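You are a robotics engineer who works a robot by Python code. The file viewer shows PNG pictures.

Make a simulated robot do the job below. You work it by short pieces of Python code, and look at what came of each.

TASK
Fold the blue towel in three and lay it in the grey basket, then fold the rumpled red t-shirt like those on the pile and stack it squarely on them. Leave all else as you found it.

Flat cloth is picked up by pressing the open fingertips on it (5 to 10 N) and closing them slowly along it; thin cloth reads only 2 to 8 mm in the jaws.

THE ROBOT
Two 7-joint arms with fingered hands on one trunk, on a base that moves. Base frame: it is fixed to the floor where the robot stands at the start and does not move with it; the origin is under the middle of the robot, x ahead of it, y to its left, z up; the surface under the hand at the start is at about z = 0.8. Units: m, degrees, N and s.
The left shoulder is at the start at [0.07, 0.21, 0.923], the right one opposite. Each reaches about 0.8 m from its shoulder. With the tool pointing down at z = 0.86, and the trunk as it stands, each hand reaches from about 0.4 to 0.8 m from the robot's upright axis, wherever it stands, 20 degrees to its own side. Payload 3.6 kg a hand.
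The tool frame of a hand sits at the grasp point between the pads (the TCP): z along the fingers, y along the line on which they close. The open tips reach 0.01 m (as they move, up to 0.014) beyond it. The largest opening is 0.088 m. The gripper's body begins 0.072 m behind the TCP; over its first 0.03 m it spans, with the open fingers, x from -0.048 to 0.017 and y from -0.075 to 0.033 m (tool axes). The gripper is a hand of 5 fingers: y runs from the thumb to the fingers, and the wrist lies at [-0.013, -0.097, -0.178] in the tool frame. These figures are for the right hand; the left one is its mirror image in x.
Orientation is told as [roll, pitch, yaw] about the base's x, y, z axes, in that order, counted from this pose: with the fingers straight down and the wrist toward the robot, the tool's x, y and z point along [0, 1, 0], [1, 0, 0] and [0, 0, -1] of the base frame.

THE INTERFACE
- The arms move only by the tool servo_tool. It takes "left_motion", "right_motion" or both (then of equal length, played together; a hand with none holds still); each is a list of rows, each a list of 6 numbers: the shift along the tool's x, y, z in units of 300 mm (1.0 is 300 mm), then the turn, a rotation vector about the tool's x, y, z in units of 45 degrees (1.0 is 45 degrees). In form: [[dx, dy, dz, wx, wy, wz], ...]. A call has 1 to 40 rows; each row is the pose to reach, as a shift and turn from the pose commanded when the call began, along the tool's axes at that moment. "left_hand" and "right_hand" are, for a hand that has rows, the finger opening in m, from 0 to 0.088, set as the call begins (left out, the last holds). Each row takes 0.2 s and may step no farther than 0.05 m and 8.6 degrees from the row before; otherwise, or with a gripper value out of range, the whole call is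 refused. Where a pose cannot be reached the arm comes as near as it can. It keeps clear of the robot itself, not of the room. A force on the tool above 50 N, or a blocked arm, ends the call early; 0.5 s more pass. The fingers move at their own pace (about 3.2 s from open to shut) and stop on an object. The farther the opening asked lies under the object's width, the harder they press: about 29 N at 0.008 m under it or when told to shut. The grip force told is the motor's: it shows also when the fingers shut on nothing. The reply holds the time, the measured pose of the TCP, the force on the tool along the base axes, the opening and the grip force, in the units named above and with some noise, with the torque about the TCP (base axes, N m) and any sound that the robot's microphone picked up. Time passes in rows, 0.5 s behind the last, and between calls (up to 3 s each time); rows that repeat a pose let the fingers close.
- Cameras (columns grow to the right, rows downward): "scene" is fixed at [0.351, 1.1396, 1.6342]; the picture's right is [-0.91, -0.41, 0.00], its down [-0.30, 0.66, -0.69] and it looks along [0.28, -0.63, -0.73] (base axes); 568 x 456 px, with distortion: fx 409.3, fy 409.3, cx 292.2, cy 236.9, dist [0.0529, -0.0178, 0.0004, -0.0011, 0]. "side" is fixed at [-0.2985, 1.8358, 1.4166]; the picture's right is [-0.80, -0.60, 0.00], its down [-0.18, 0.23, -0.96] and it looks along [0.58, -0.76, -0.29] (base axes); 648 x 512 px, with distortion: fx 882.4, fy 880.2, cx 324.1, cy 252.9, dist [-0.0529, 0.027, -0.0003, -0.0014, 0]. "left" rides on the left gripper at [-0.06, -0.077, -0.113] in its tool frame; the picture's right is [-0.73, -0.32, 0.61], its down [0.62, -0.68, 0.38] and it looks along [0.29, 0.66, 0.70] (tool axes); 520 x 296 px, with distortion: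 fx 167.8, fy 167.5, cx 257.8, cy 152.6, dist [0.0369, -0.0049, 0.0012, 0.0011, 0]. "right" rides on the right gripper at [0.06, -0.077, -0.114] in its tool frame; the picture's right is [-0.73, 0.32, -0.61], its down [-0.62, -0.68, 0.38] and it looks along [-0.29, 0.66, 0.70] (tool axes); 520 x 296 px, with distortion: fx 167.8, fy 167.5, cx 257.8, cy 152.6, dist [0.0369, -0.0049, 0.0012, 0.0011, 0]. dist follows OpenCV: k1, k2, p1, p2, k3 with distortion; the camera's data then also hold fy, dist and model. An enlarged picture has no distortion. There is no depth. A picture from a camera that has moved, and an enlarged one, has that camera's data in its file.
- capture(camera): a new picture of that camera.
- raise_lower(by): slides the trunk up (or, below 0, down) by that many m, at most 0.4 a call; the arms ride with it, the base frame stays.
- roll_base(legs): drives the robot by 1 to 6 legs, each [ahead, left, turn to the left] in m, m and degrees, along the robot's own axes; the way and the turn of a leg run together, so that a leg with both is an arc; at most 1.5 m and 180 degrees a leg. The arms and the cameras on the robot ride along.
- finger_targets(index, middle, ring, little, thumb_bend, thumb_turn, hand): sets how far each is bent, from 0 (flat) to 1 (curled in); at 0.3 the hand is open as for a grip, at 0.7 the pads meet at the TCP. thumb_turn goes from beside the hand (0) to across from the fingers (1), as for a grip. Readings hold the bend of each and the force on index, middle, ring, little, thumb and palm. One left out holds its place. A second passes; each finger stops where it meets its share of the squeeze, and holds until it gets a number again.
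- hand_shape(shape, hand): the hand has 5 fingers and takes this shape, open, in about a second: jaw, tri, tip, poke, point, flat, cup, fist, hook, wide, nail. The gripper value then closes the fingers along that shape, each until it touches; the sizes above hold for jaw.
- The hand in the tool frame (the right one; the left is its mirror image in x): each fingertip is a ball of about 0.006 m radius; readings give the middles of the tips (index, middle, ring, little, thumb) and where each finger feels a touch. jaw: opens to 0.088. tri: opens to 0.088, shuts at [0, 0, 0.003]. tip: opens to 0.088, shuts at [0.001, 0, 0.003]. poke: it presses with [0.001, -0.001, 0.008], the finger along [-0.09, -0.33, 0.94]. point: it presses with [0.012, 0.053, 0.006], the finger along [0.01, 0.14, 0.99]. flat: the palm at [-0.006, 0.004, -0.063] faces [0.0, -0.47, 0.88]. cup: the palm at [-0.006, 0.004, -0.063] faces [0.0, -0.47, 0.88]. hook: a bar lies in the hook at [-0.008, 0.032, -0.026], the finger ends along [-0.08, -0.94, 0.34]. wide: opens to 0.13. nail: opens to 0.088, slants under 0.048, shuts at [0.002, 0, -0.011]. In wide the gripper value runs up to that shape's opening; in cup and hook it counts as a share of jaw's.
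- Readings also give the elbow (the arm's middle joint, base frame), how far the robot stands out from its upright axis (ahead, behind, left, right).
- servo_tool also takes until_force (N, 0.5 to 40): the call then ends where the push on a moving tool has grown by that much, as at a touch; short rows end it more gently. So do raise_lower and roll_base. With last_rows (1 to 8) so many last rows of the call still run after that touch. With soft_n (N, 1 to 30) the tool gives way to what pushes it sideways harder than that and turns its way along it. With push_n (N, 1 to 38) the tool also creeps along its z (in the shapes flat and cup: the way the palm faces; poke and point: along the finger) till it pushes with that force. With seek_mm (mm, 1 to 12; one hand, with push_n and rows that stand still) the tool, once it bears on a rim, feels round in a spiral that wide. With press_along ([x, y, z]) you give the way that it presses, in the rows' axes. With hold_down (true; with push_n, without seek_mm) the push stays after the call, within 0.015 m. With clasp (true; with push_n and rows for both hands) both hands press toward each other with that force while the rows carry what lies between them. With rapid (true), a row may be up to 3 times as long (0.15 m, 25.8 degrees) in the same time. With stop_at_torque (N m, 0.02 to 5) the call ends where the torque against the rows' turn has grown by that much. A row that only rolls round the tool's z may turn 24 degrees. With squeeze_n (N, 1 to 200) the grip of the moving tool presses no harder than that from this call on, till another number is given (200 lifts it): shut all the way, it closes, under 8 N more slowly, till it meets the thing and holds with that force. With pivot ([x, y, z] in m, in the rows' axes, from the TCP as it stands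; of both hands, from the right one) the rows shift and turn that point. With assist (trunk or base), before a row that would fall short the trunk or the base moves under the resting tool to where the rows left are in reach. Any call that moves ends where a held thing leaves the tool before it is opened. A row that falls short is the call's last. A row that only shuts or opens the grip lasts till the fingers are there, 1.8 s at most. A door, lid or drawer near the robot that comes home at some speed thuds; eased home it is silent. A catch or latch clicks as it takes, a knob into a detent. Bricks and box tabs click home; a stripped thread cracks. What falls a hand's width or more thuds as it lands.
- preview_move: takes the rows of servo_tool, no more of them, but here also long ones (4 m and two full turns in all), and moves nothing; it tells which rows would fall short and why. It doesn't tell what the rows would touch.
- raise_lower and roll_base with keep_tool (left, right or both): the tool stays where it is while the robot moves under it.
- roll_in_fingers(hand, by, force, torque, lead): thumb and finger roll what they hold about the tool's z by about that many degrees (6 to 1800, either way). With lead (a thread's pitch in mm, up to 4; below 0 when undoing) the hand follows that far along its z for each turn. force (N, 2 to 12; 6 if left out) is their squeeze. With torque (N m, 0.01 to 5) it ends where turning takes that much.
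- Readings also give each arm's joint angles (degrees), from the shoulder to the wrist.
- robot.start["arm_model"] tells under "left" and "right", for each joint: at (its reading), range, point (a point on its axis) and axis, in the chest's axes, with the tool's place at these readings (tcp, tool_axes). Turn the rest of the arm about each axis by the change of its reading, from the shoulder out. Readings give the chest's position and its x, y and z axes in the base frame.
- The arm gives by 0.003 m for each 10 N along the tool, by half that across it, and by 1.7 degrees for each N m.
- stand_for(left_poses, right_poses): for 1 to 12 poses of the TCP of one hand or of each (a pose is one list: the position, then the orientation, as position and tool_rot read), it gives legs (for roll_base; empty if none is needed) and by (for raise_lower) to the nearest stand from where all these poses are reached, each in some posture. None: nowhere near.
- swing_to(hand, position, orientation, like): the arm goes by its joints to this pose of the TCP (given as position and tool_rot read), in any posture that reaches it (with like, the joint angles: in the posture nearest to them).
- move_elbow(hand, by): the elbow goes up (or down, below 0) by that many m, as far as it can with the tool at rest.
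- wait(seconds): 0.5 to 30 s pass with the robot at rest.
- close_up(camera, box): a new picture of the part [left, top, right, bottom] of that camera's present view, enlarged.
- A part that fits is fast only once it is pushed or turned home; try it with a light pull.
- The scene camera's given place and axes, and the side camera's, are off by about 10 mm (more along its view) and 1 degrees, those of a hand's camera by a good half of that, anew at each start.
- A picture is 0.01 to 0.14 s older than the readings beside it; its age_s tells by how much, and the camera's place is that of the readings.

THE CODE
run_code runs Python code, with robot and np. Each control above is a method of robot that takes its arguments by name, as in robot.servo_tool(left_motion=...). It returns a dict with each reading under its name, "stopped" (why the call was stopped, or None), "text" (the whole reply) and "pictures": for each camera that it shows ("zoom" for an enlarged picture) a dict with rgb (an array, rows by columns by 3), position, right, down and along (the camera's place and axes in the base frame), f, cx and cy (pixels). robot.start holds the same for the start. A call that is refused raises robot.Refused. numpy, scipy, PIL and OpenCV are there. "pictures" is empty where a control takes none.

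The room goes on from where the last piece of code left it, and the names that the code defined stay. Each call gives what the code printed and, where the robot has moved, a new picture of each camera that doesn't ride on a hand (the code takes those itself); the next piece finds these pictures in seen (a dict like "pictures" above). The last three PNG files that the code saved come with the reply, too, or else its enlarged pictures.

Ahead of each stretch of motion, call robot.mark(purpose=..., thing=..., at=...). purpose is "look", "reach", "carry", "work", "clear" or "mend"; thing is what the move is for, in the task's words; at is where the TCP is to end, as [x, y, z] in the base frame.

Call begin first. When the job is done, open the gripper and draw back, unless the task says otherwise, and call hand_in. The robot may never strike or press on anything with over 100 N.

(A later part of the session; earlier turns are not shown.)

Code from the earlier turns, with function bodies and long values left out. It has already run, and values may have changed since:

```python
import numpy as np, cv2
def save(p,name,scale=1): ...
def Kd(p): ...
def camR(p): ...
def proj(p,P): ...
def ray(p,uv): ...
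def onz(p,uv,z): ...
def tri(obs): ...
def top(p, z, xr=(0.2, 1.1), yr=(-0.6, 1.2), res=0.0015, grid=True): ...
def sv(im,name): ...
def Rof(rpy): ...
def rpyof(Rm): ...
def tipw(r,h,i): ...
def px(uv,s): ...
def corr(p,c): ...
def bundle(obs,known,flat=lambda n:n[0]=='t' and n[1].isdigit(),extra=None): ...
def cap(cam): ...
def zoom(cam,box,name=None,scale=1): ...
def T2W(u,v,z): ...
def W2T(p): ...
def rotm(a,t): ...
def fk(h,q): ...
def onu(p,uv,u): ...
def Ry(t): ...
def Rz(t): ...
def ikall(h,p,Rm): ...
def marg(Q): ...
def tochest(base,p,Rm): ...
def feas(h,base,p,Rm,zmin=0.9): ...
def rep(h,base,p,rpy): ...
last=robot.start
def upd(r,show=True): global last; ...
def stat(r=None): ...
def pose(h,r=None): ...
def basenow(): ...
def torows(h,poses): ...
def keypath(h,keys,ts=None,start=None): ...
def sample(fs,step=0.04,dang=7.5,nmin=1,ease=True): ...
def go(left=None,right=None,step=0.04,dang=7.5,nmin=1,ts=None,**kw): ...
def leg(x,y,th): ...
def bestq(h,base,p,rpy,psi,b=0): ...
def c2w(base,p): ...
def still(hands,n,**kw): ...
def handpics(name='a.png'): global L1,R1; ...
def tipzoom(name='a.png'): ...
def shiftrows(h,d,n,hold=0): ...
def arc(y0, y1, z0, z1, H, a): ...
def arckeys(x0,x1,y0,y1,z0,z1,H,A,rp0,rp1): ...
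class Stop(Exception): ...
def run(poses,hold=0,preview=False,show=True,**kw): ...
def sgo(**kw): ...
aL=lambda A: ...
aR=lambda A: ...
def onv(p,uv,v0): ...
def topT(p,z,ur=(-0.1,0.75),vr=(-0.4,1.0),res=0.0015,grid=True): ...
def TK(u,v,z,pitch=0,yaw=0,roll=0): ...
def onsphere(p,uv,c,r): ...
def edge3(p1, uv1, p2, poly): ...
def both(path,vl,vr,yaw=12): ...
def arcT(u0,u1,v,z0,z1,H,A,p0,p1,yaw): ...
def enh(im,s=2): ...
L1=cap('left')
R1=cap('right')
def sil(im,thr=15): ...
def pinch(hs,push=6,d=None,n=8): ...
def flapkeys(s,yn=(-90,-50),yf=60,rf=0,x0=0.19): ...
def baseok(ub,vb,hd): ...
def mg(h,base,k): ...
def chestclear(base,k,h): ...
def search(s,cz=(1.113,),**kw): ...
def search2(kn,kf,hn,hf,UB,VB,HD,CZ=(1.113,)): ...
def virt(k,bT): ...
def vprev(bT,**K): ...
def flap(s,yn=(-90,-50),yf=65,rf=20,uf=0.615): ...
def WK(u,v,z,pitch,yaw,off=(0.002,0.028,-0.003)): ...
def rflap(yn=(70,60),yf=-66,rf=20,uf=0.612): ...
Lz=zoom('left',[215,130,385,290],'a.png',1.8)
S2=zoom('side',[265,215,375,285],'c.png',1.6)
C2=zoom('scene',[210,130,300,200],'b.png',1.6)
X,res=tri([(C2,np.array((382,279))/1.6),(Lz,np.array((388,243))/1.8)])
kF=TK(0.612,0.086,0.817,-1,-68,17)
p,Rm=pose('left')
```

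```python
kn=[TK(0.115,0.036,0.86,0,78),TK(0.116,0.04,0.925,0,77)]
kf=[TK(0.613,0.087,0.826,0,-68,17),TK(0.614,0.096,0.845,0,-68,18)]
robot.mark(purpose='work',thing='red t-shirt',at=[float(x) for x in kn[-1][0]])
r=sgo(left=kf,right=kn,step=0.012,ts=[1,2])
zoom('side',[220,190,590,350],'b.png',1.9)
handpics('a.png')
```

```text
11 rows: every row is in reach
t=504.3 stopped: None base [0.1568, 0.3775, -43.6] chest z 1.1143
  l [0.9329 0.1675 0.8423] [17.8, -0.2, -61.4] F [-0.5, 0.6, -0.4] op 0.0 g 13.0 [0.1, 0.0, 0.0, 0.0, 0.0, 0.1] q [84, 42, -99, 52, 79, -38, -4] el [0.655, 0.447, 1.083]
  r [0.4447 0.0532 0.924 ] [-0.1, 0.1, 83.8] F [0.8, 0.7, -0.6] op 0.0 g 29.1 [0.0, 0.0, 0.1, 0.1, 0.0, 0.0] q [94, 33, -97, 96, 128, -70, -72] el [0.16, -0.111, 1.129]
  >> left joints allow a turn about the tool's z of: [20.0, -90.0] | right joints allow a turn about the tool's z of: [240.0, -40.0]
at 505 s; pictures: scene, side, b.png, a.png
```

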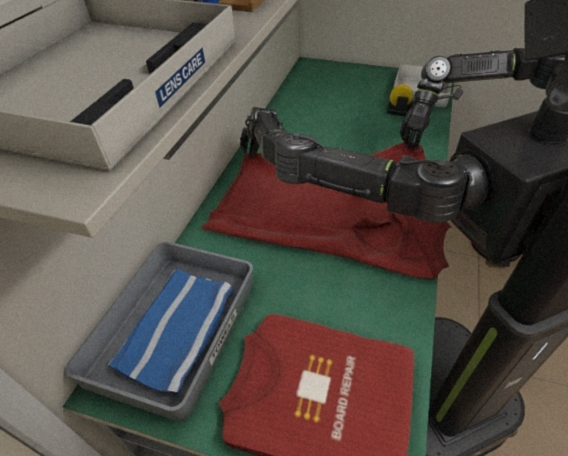

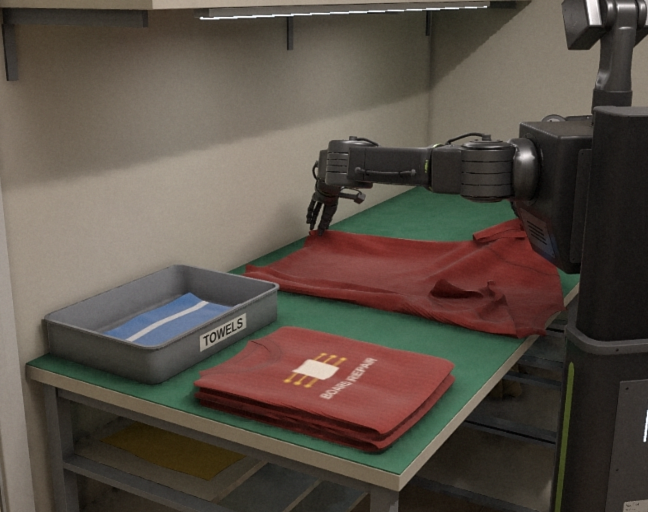

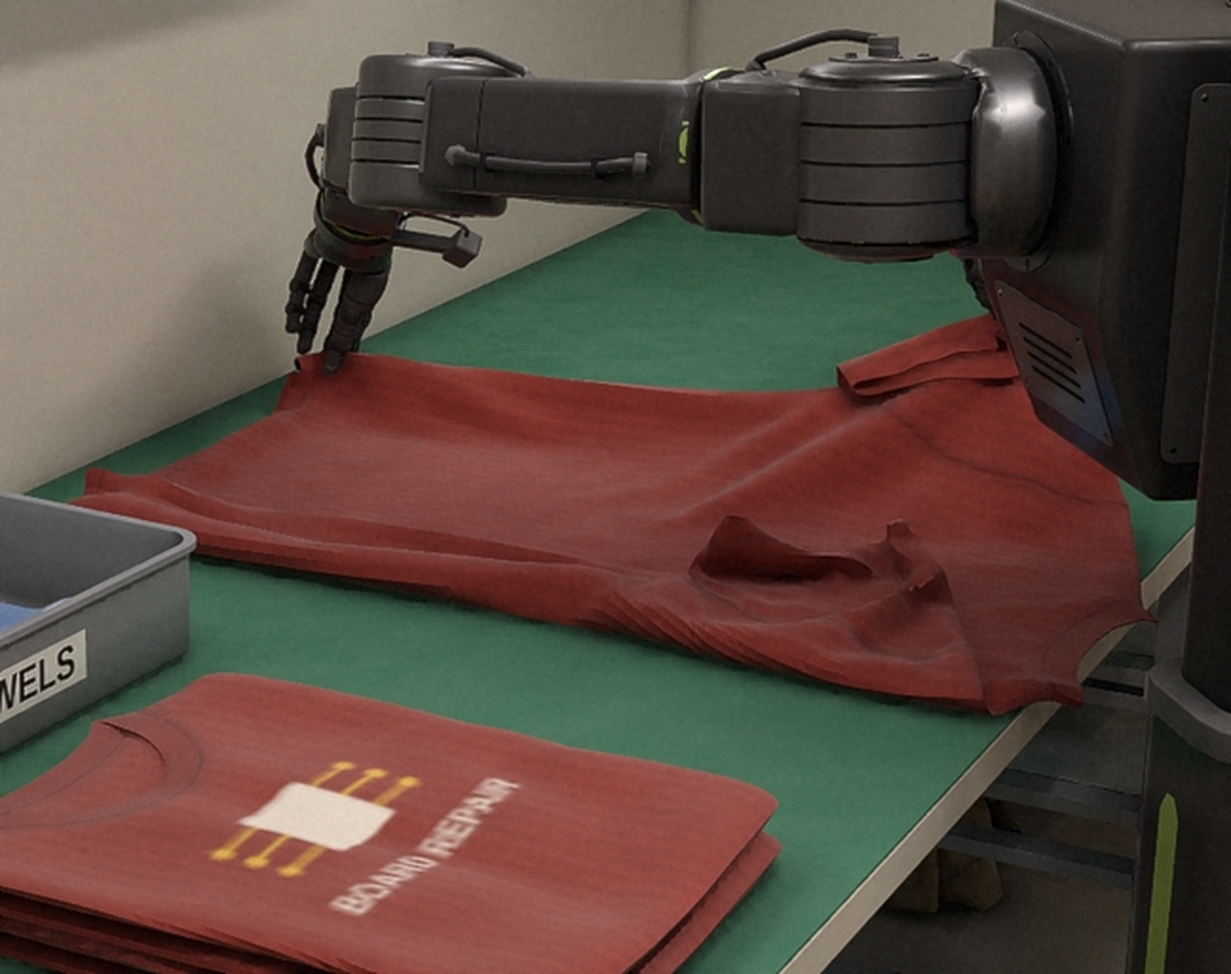

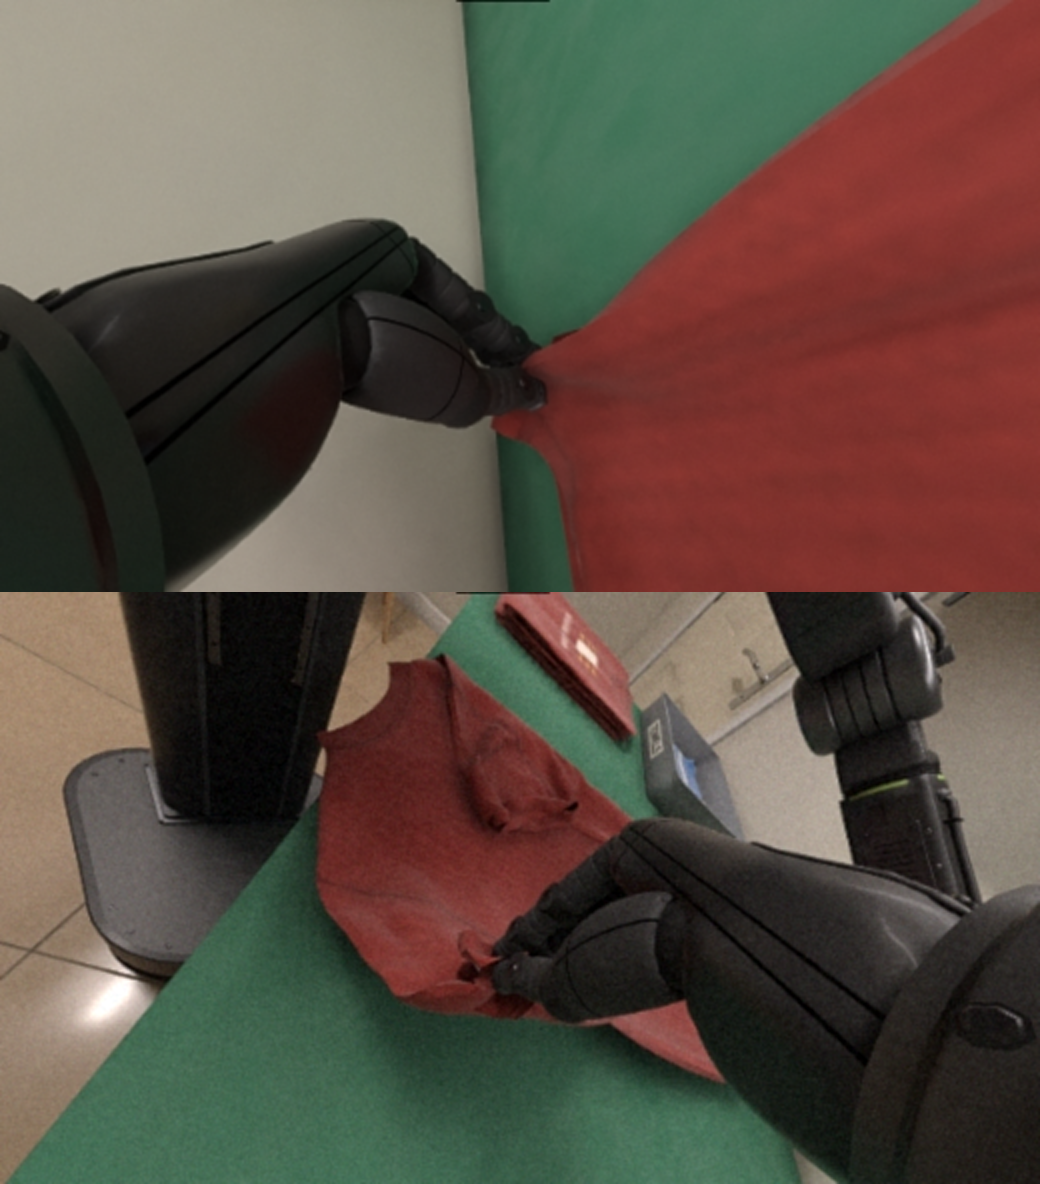

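```python
Rz_=zoom('right',[150,130,320,250],'a.png',2)
C1=zoom('scene',[350,110,450,185],'b.png',1.8)
S1=zoom('side',[450,200,570,290],'c.png',1.6)
```

```text
at 505 s; pictures: a.png, b.png, c.png
```

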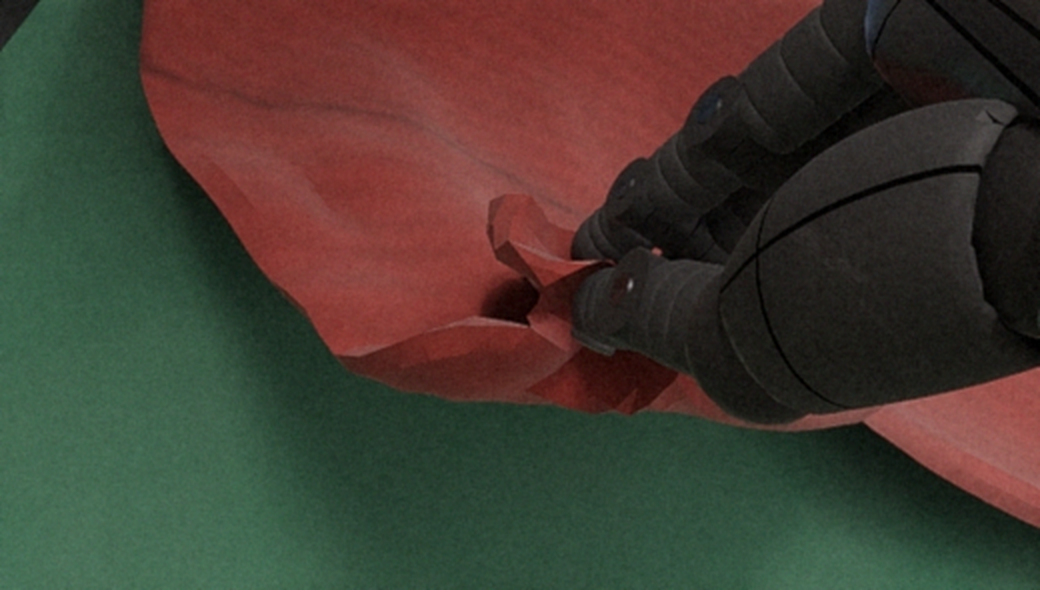

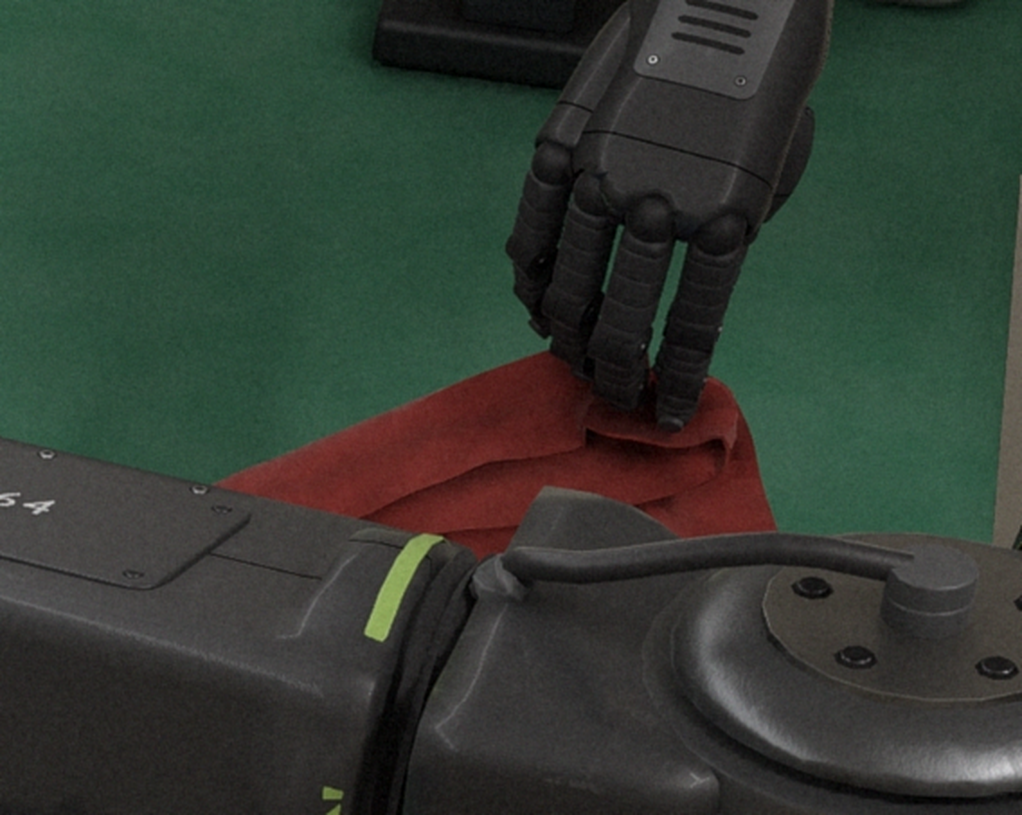

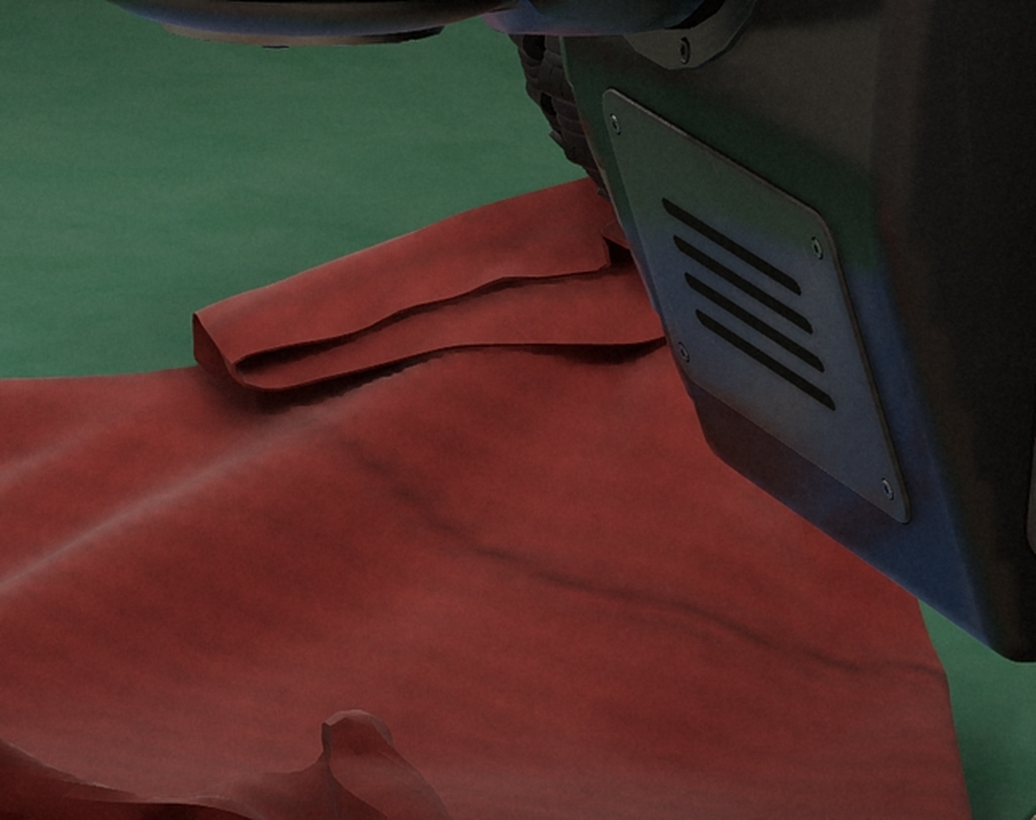

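```python
kn=[TK(0.118,0.095,0.972,0,76),TK(0.12,0.165,0.985,0,74),TK(0.123,0.24,0.962,0,72)]
kf=[TK(0.616,0.128,0.858,0,-68,18),TK(0.617,0.160,0.862,0,-68,18),TK(0.617,0.187,0.855,0,-68,18)]
robot.mark(purpose='work',thing='red t-shirt',at=[float(x) for x in kn[-1][0]])
r=sgo(left=kf,right=kn,step=0.016,ts=[1,2,3])
zoom('side',[220,190,590,350],'b.png',1.9)
handpics('a.png')
```

```text
16 rows: every row is in reach
t=509.4 stopped: None base [0.1568, 0.3775, -43.6] chest z 1.114
  l [0.9252 0.2571 0.8553] [17.8, 0.2, -61.3] F [-0.9, 0.3, -0.4] op 0.0 g 13.6 [0.0, 0.1, 0.0, 0.0, 0.1, 0.1] q [86, 59, -99, 71, 75, -39, -2] el [0.654, 0.54, 1.096]
  r [0.4285 0.2532 0.9618] [0.1, -0.1, 78.6] F [-0.1, 0.0, -0.4] op 0.0 g 28.8 [0.0, 0.0, 0.0, 0.0, 0.1, 0.1] q [105, 16, -99, 118, 120, -46, -32] el [0.233, -0.065, 1.188]
  >> left joints allow a turn about the tool's z of: [50.0, -120.0] | right joints allow a turn about the tool's z of: [30.0, -80.0]
at 510 s; pictures: scene, side, b.png, a.png
```

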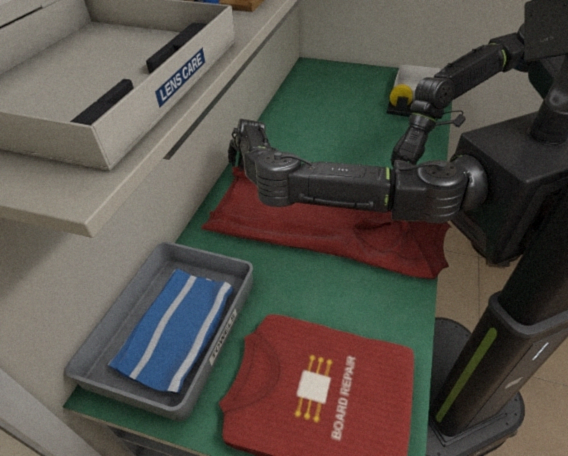

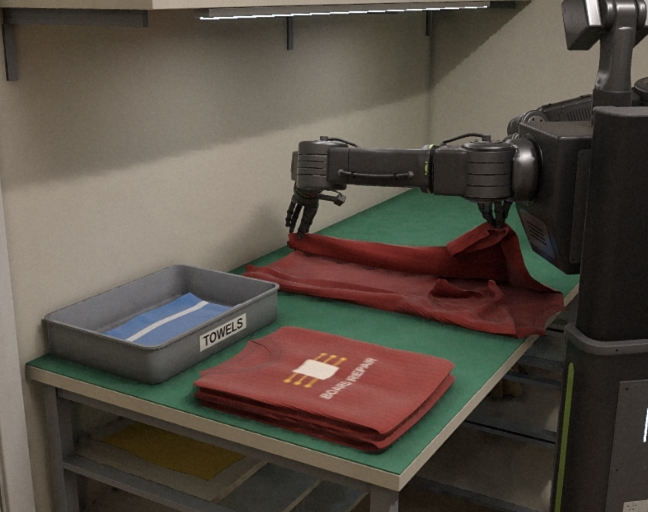

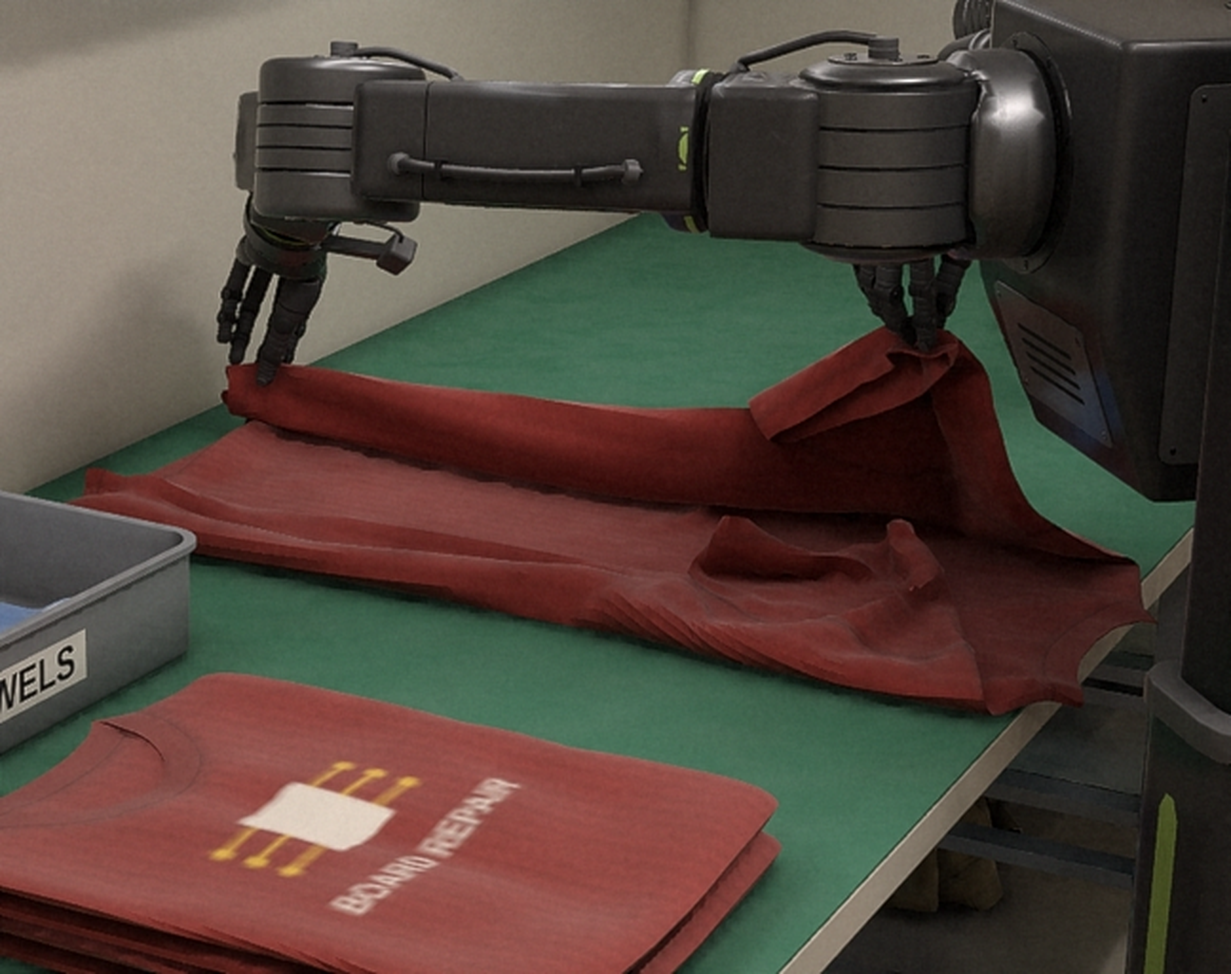

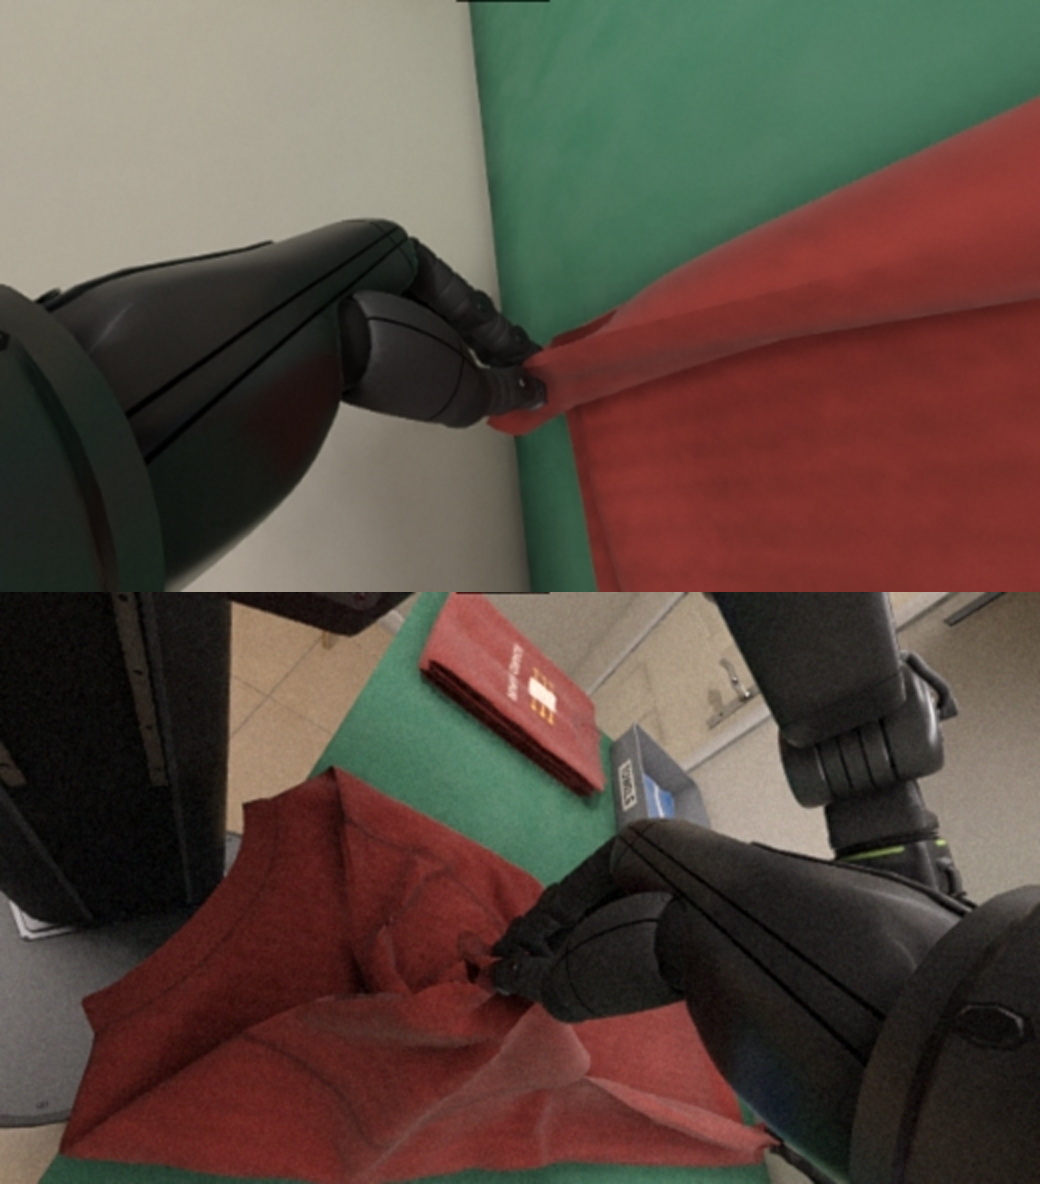

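```python
pts=np.array([(60,1152),(150,1160),(270,1170),(360,1180),(480,1172),(600,1166),(700,1166),(760,1162)],float); pts[:,1]-=592
print(np.round(W2T(onz(R1,pts/2,0.81)),3))
pts=np.array([(333,768),(400,795),(480,840),(540,885)],float); pts[:,1]-=592
print('left fold',np.round(W2T(onz(R1,pts/2,0.806)),3))
pts=np.array([(83,997),(244,802)],float); pts[:,1]-=592
print('collar tips',np.round(W2T(onz(R1,pts/2,0.80)),3))
print(np.round(W2T(onz(L1,np.array([(560,335),(615,313),(700,258),(850,185),(1030,102)])/2,0.815)),3))
sv(topT(R1,0.81,(-0.08,0.72),(0.05,0.55),0.0008),'c.png')
```

```text
[[0.002 0.161 0.81 ]
 [0.033 0.158 0.81 ]
 [0.084 0.153 0.81 ]
 [0.133 0.148 0.81 ]
 [0.218 0.15  0.81 ]
 [0.348 0.155 0.81 ]
 [0.516 0.157 0.81 ]
 [0.668 0.164 0.81 ]]
left fold [[0.015 0.439 0.806]
 [0.075 0.45  0.806]
 [0.172 0.449 0.806]
 [0.265 0.43  0.806]]
collar tips [[-0.027  0.222  0.8  ]
 [-0.023  0.37   0.8  ]]
[[0.627 0.163 0.815]
 [0.591 0.165 0.815]
 [0.549 0.16  0.815]
 [0.506 0.16  0.815]
 [0.477 0.162 0.815]]
at 510 s; pictures: c.png
```

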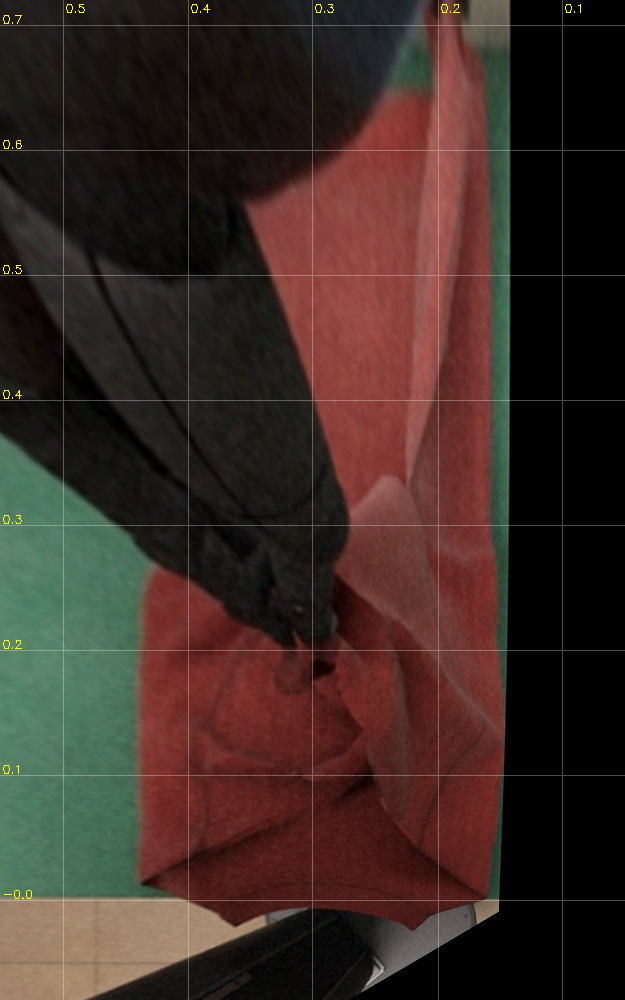

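```python
kn=[TK(0.126,0.298,0.915,0,71),TK(0.128,0.334,0.853,0,70)]
kf=[TK(0.617,0.201,0.844,0,-68,18),TK(0.617,0.209,0.832,0,-68,18)]
robot.mark(purpose='work',thing='red t-shirt',at=[float(x) for x in kn[-1][0]])
r=sgo(left=kf,right=kn,step=0.016,ts=[1,2])
zoom('side',[220,190,590,350],'b.png',1.9)
handpics('a.png')
sv(topT(R1,0.81,(-0.08,0.72),(0.05,0.55),0.0008),'c.png')
print(np.round(W2T(onz(L1,np.array([(560,335),(615,313),(700,258),(850,185),(1030,102)])/2,0.812)),3))
```

```text
11 rows: every row is in reach
t=512.2 stopped: None base [0.1568, 0.3775, -43.6] chest z 1.1135
  l [0.9227 0.2794 0.8326] [18.1, -0.1, -61.3] F [-0.9, 0.0, 0.0] op 0.0 g 13.2 [0.0, 0.1, 0.0, 0.1, 0.0, 0.0] q [85, 62, -102, 73, 74, -34, -1] el [0.65, 0.556, 1.092]
  r [0.4224 0.3462 0.8535] [0.0, -0.2, 76.8] F [0.2, 0.2, -0.3] op 0.0 g 28.9 [0.0, 0.0, 0.0, 0.0, 0.0, 0.0] q [99, -3, -112, 117, 91, -29, -5] el [0.309, 0.001, 1.151]
  >> left joints allow a turn about the tool's z of: [50.0, -120.0] | right joints allow a turn about the tool's z of: [0.0, -80.0]
[[0.609 0.194 0.812]
 [0.578 0.196 0.812]
 [0.542 0.192 0.812]
 [0.506 0.193 0.812]
 [0.482 0.194 0.812]]
at 512 s; pictures: scene, side, b.png, a.png, c.png
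```

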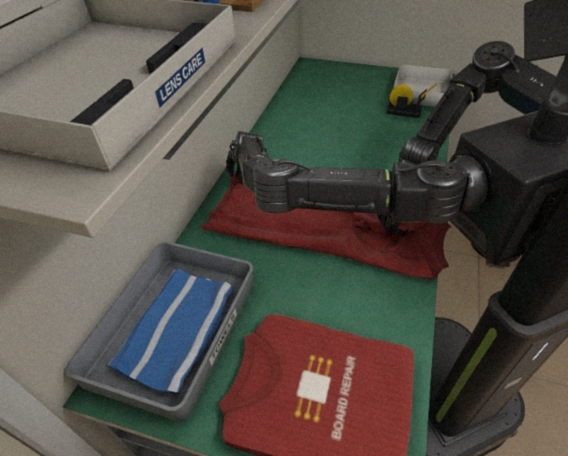

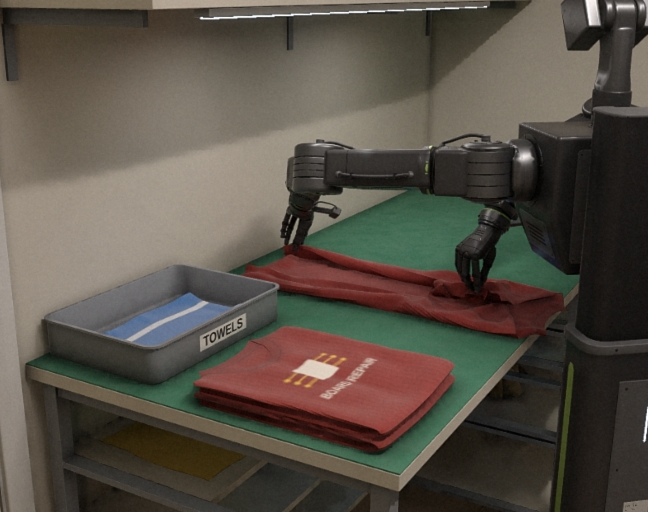

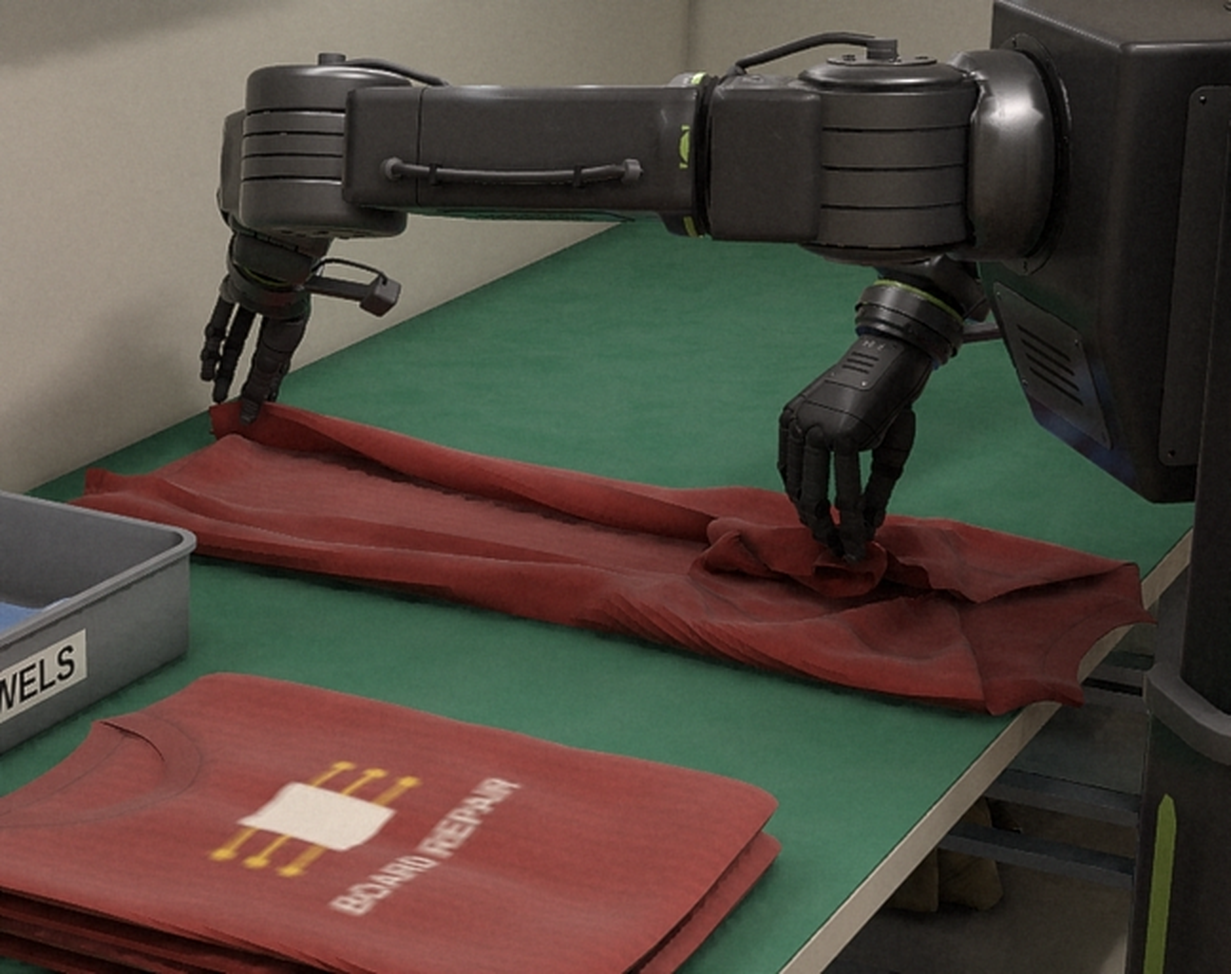

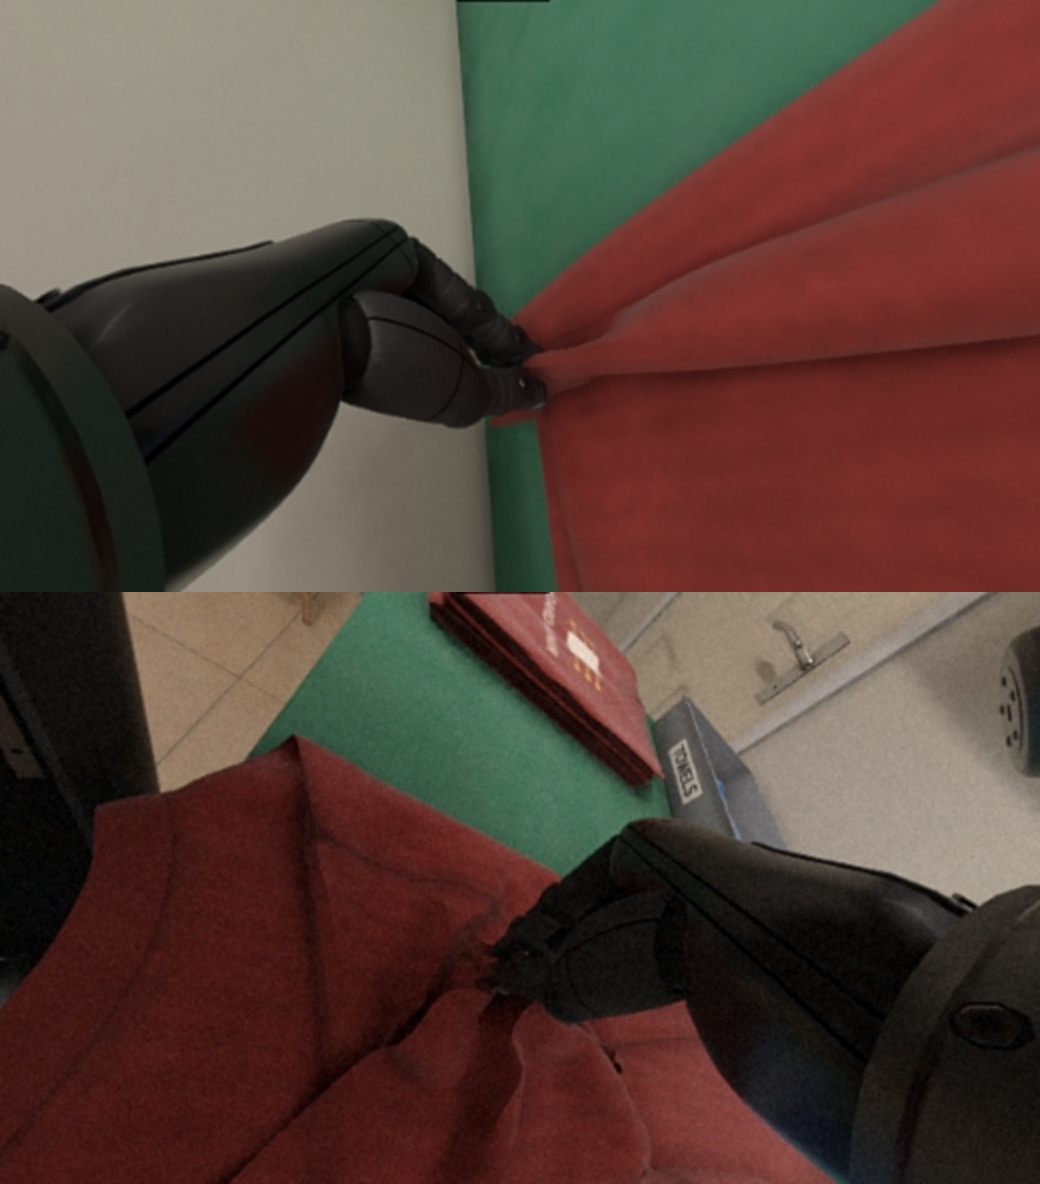

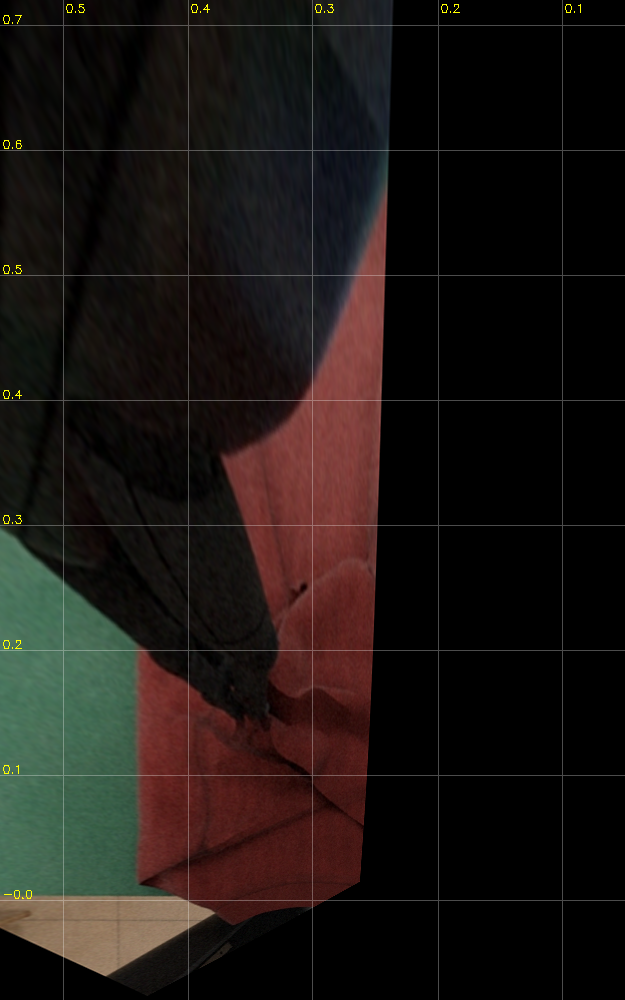

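```python
print(np.round(W2T(onz(L1,np.array([(515,318),(600,245),(700,170),(800,100),(938,0)])/2,0.81)),3))
S1=zoom('side',[400,245,570,345],'b.png',1.8)
print(np.round(W2T(onz(S1,np.array([(0,0)])/1.8,0.81)),3))
sv(topT(L1,0.81,(0.3,0.72),(0.05,0.55),0.0006),'c.png')
tipzoom('a.png')
```

```text
[[0.643 0.171 0.81 ]
 [0.578 0.163 0.81 ]
 [0.533 0.161 0.81 ]
 [0.505 0.161 0.81 ]
 [0.479 0.16  0.81 ]]
[[ 0.51  -0.132  0.81 ]]
at 512 s; pictures: b.png, c.png, a.png
```

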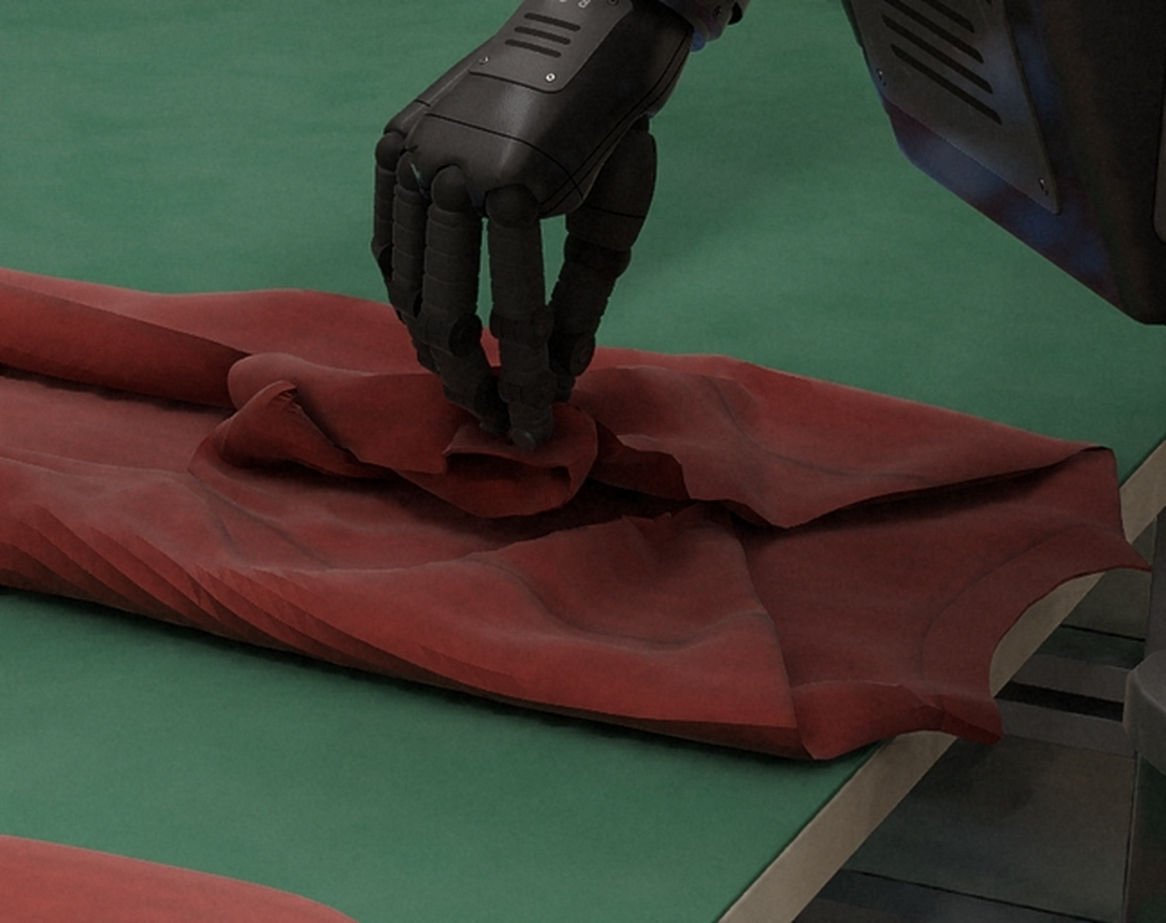

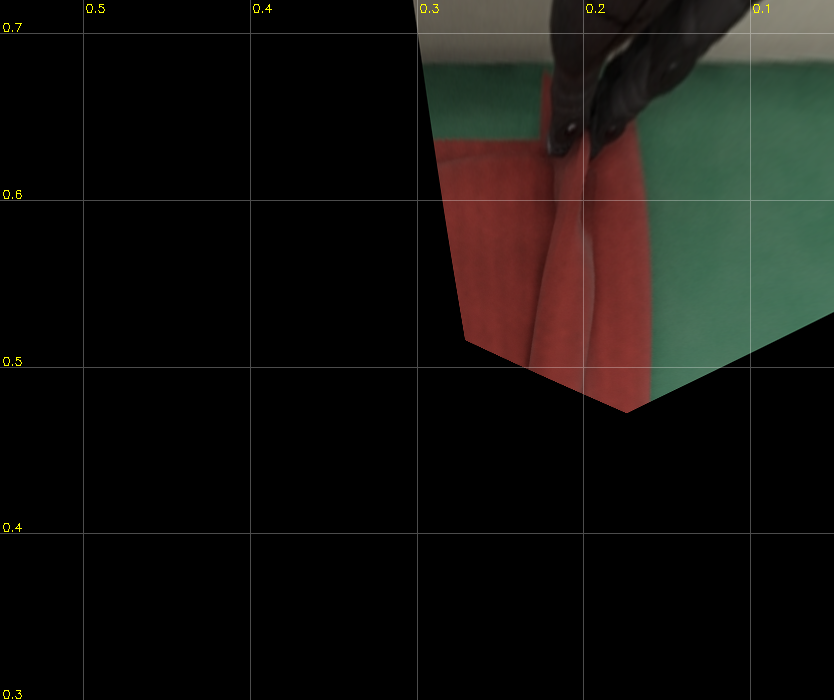

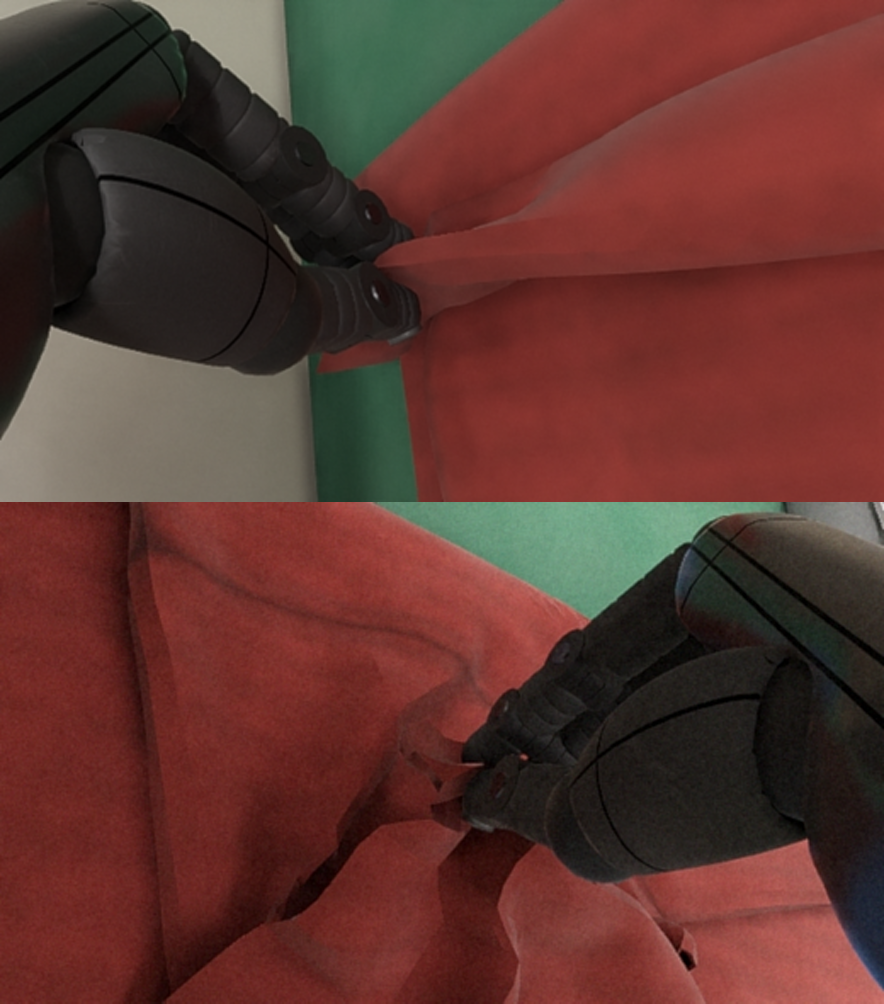

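```python
pl,Rl=pose('left'); pr,Rr=pose('right')
robot.mark(purpose='clear',thing='red t-shirt',at=[float(pr[0]),float(pr[1]),float(pr[2]+0.03)])
r=run({'left':[(pl,Rl)]*5+shiftrows('left',[0,0,0.03],3),'right':[(pr,Rr)]*5+shiftrows('right',[0,0,0.03],3)},left_hand=0.036,right_hand=0.036)
zoom('side',[220,190,590,350],'b.png',1.9)
handpics('a.png')
S1=zoom('side',[400,245,570,345],'c.png',1.8)
```

```text
t=515.3 stopped: None base [0.1568, 0.3775, -43.6] chest z 1.1122
  l [0.9226 0.2797 0.8621] [18.1, -0.2, -61.4] F [-0.3, 0.4, -0.9] op 0.0345 g 0.0 [0.0, 0.1, 0.0, 0.1, 0.0, 0.0] q [88, 63, -101, 75, 75, -39, -2] el [0.649, 0.562, 1.101]
  r [0.4226 0.346  0.8834] [-0.1, -0.2, 76.8] F [0.0, 0.2, -0.5] op 0.0366 g 0.1 [0.1, 0.0, 0.0, 0.1, 0.1, 0.0] q [99, 0, -106, 118, 94, -35, -6] el [0.302, -0.008, 1.151]
  >> left joints allow a turn about the tool's z of: [60.0, -120.0] | right joints allow a turn about the tool's z of: [0.0, -80.0]
at 515 s; pictures: scene, side, b.png, a.png, c.png
```

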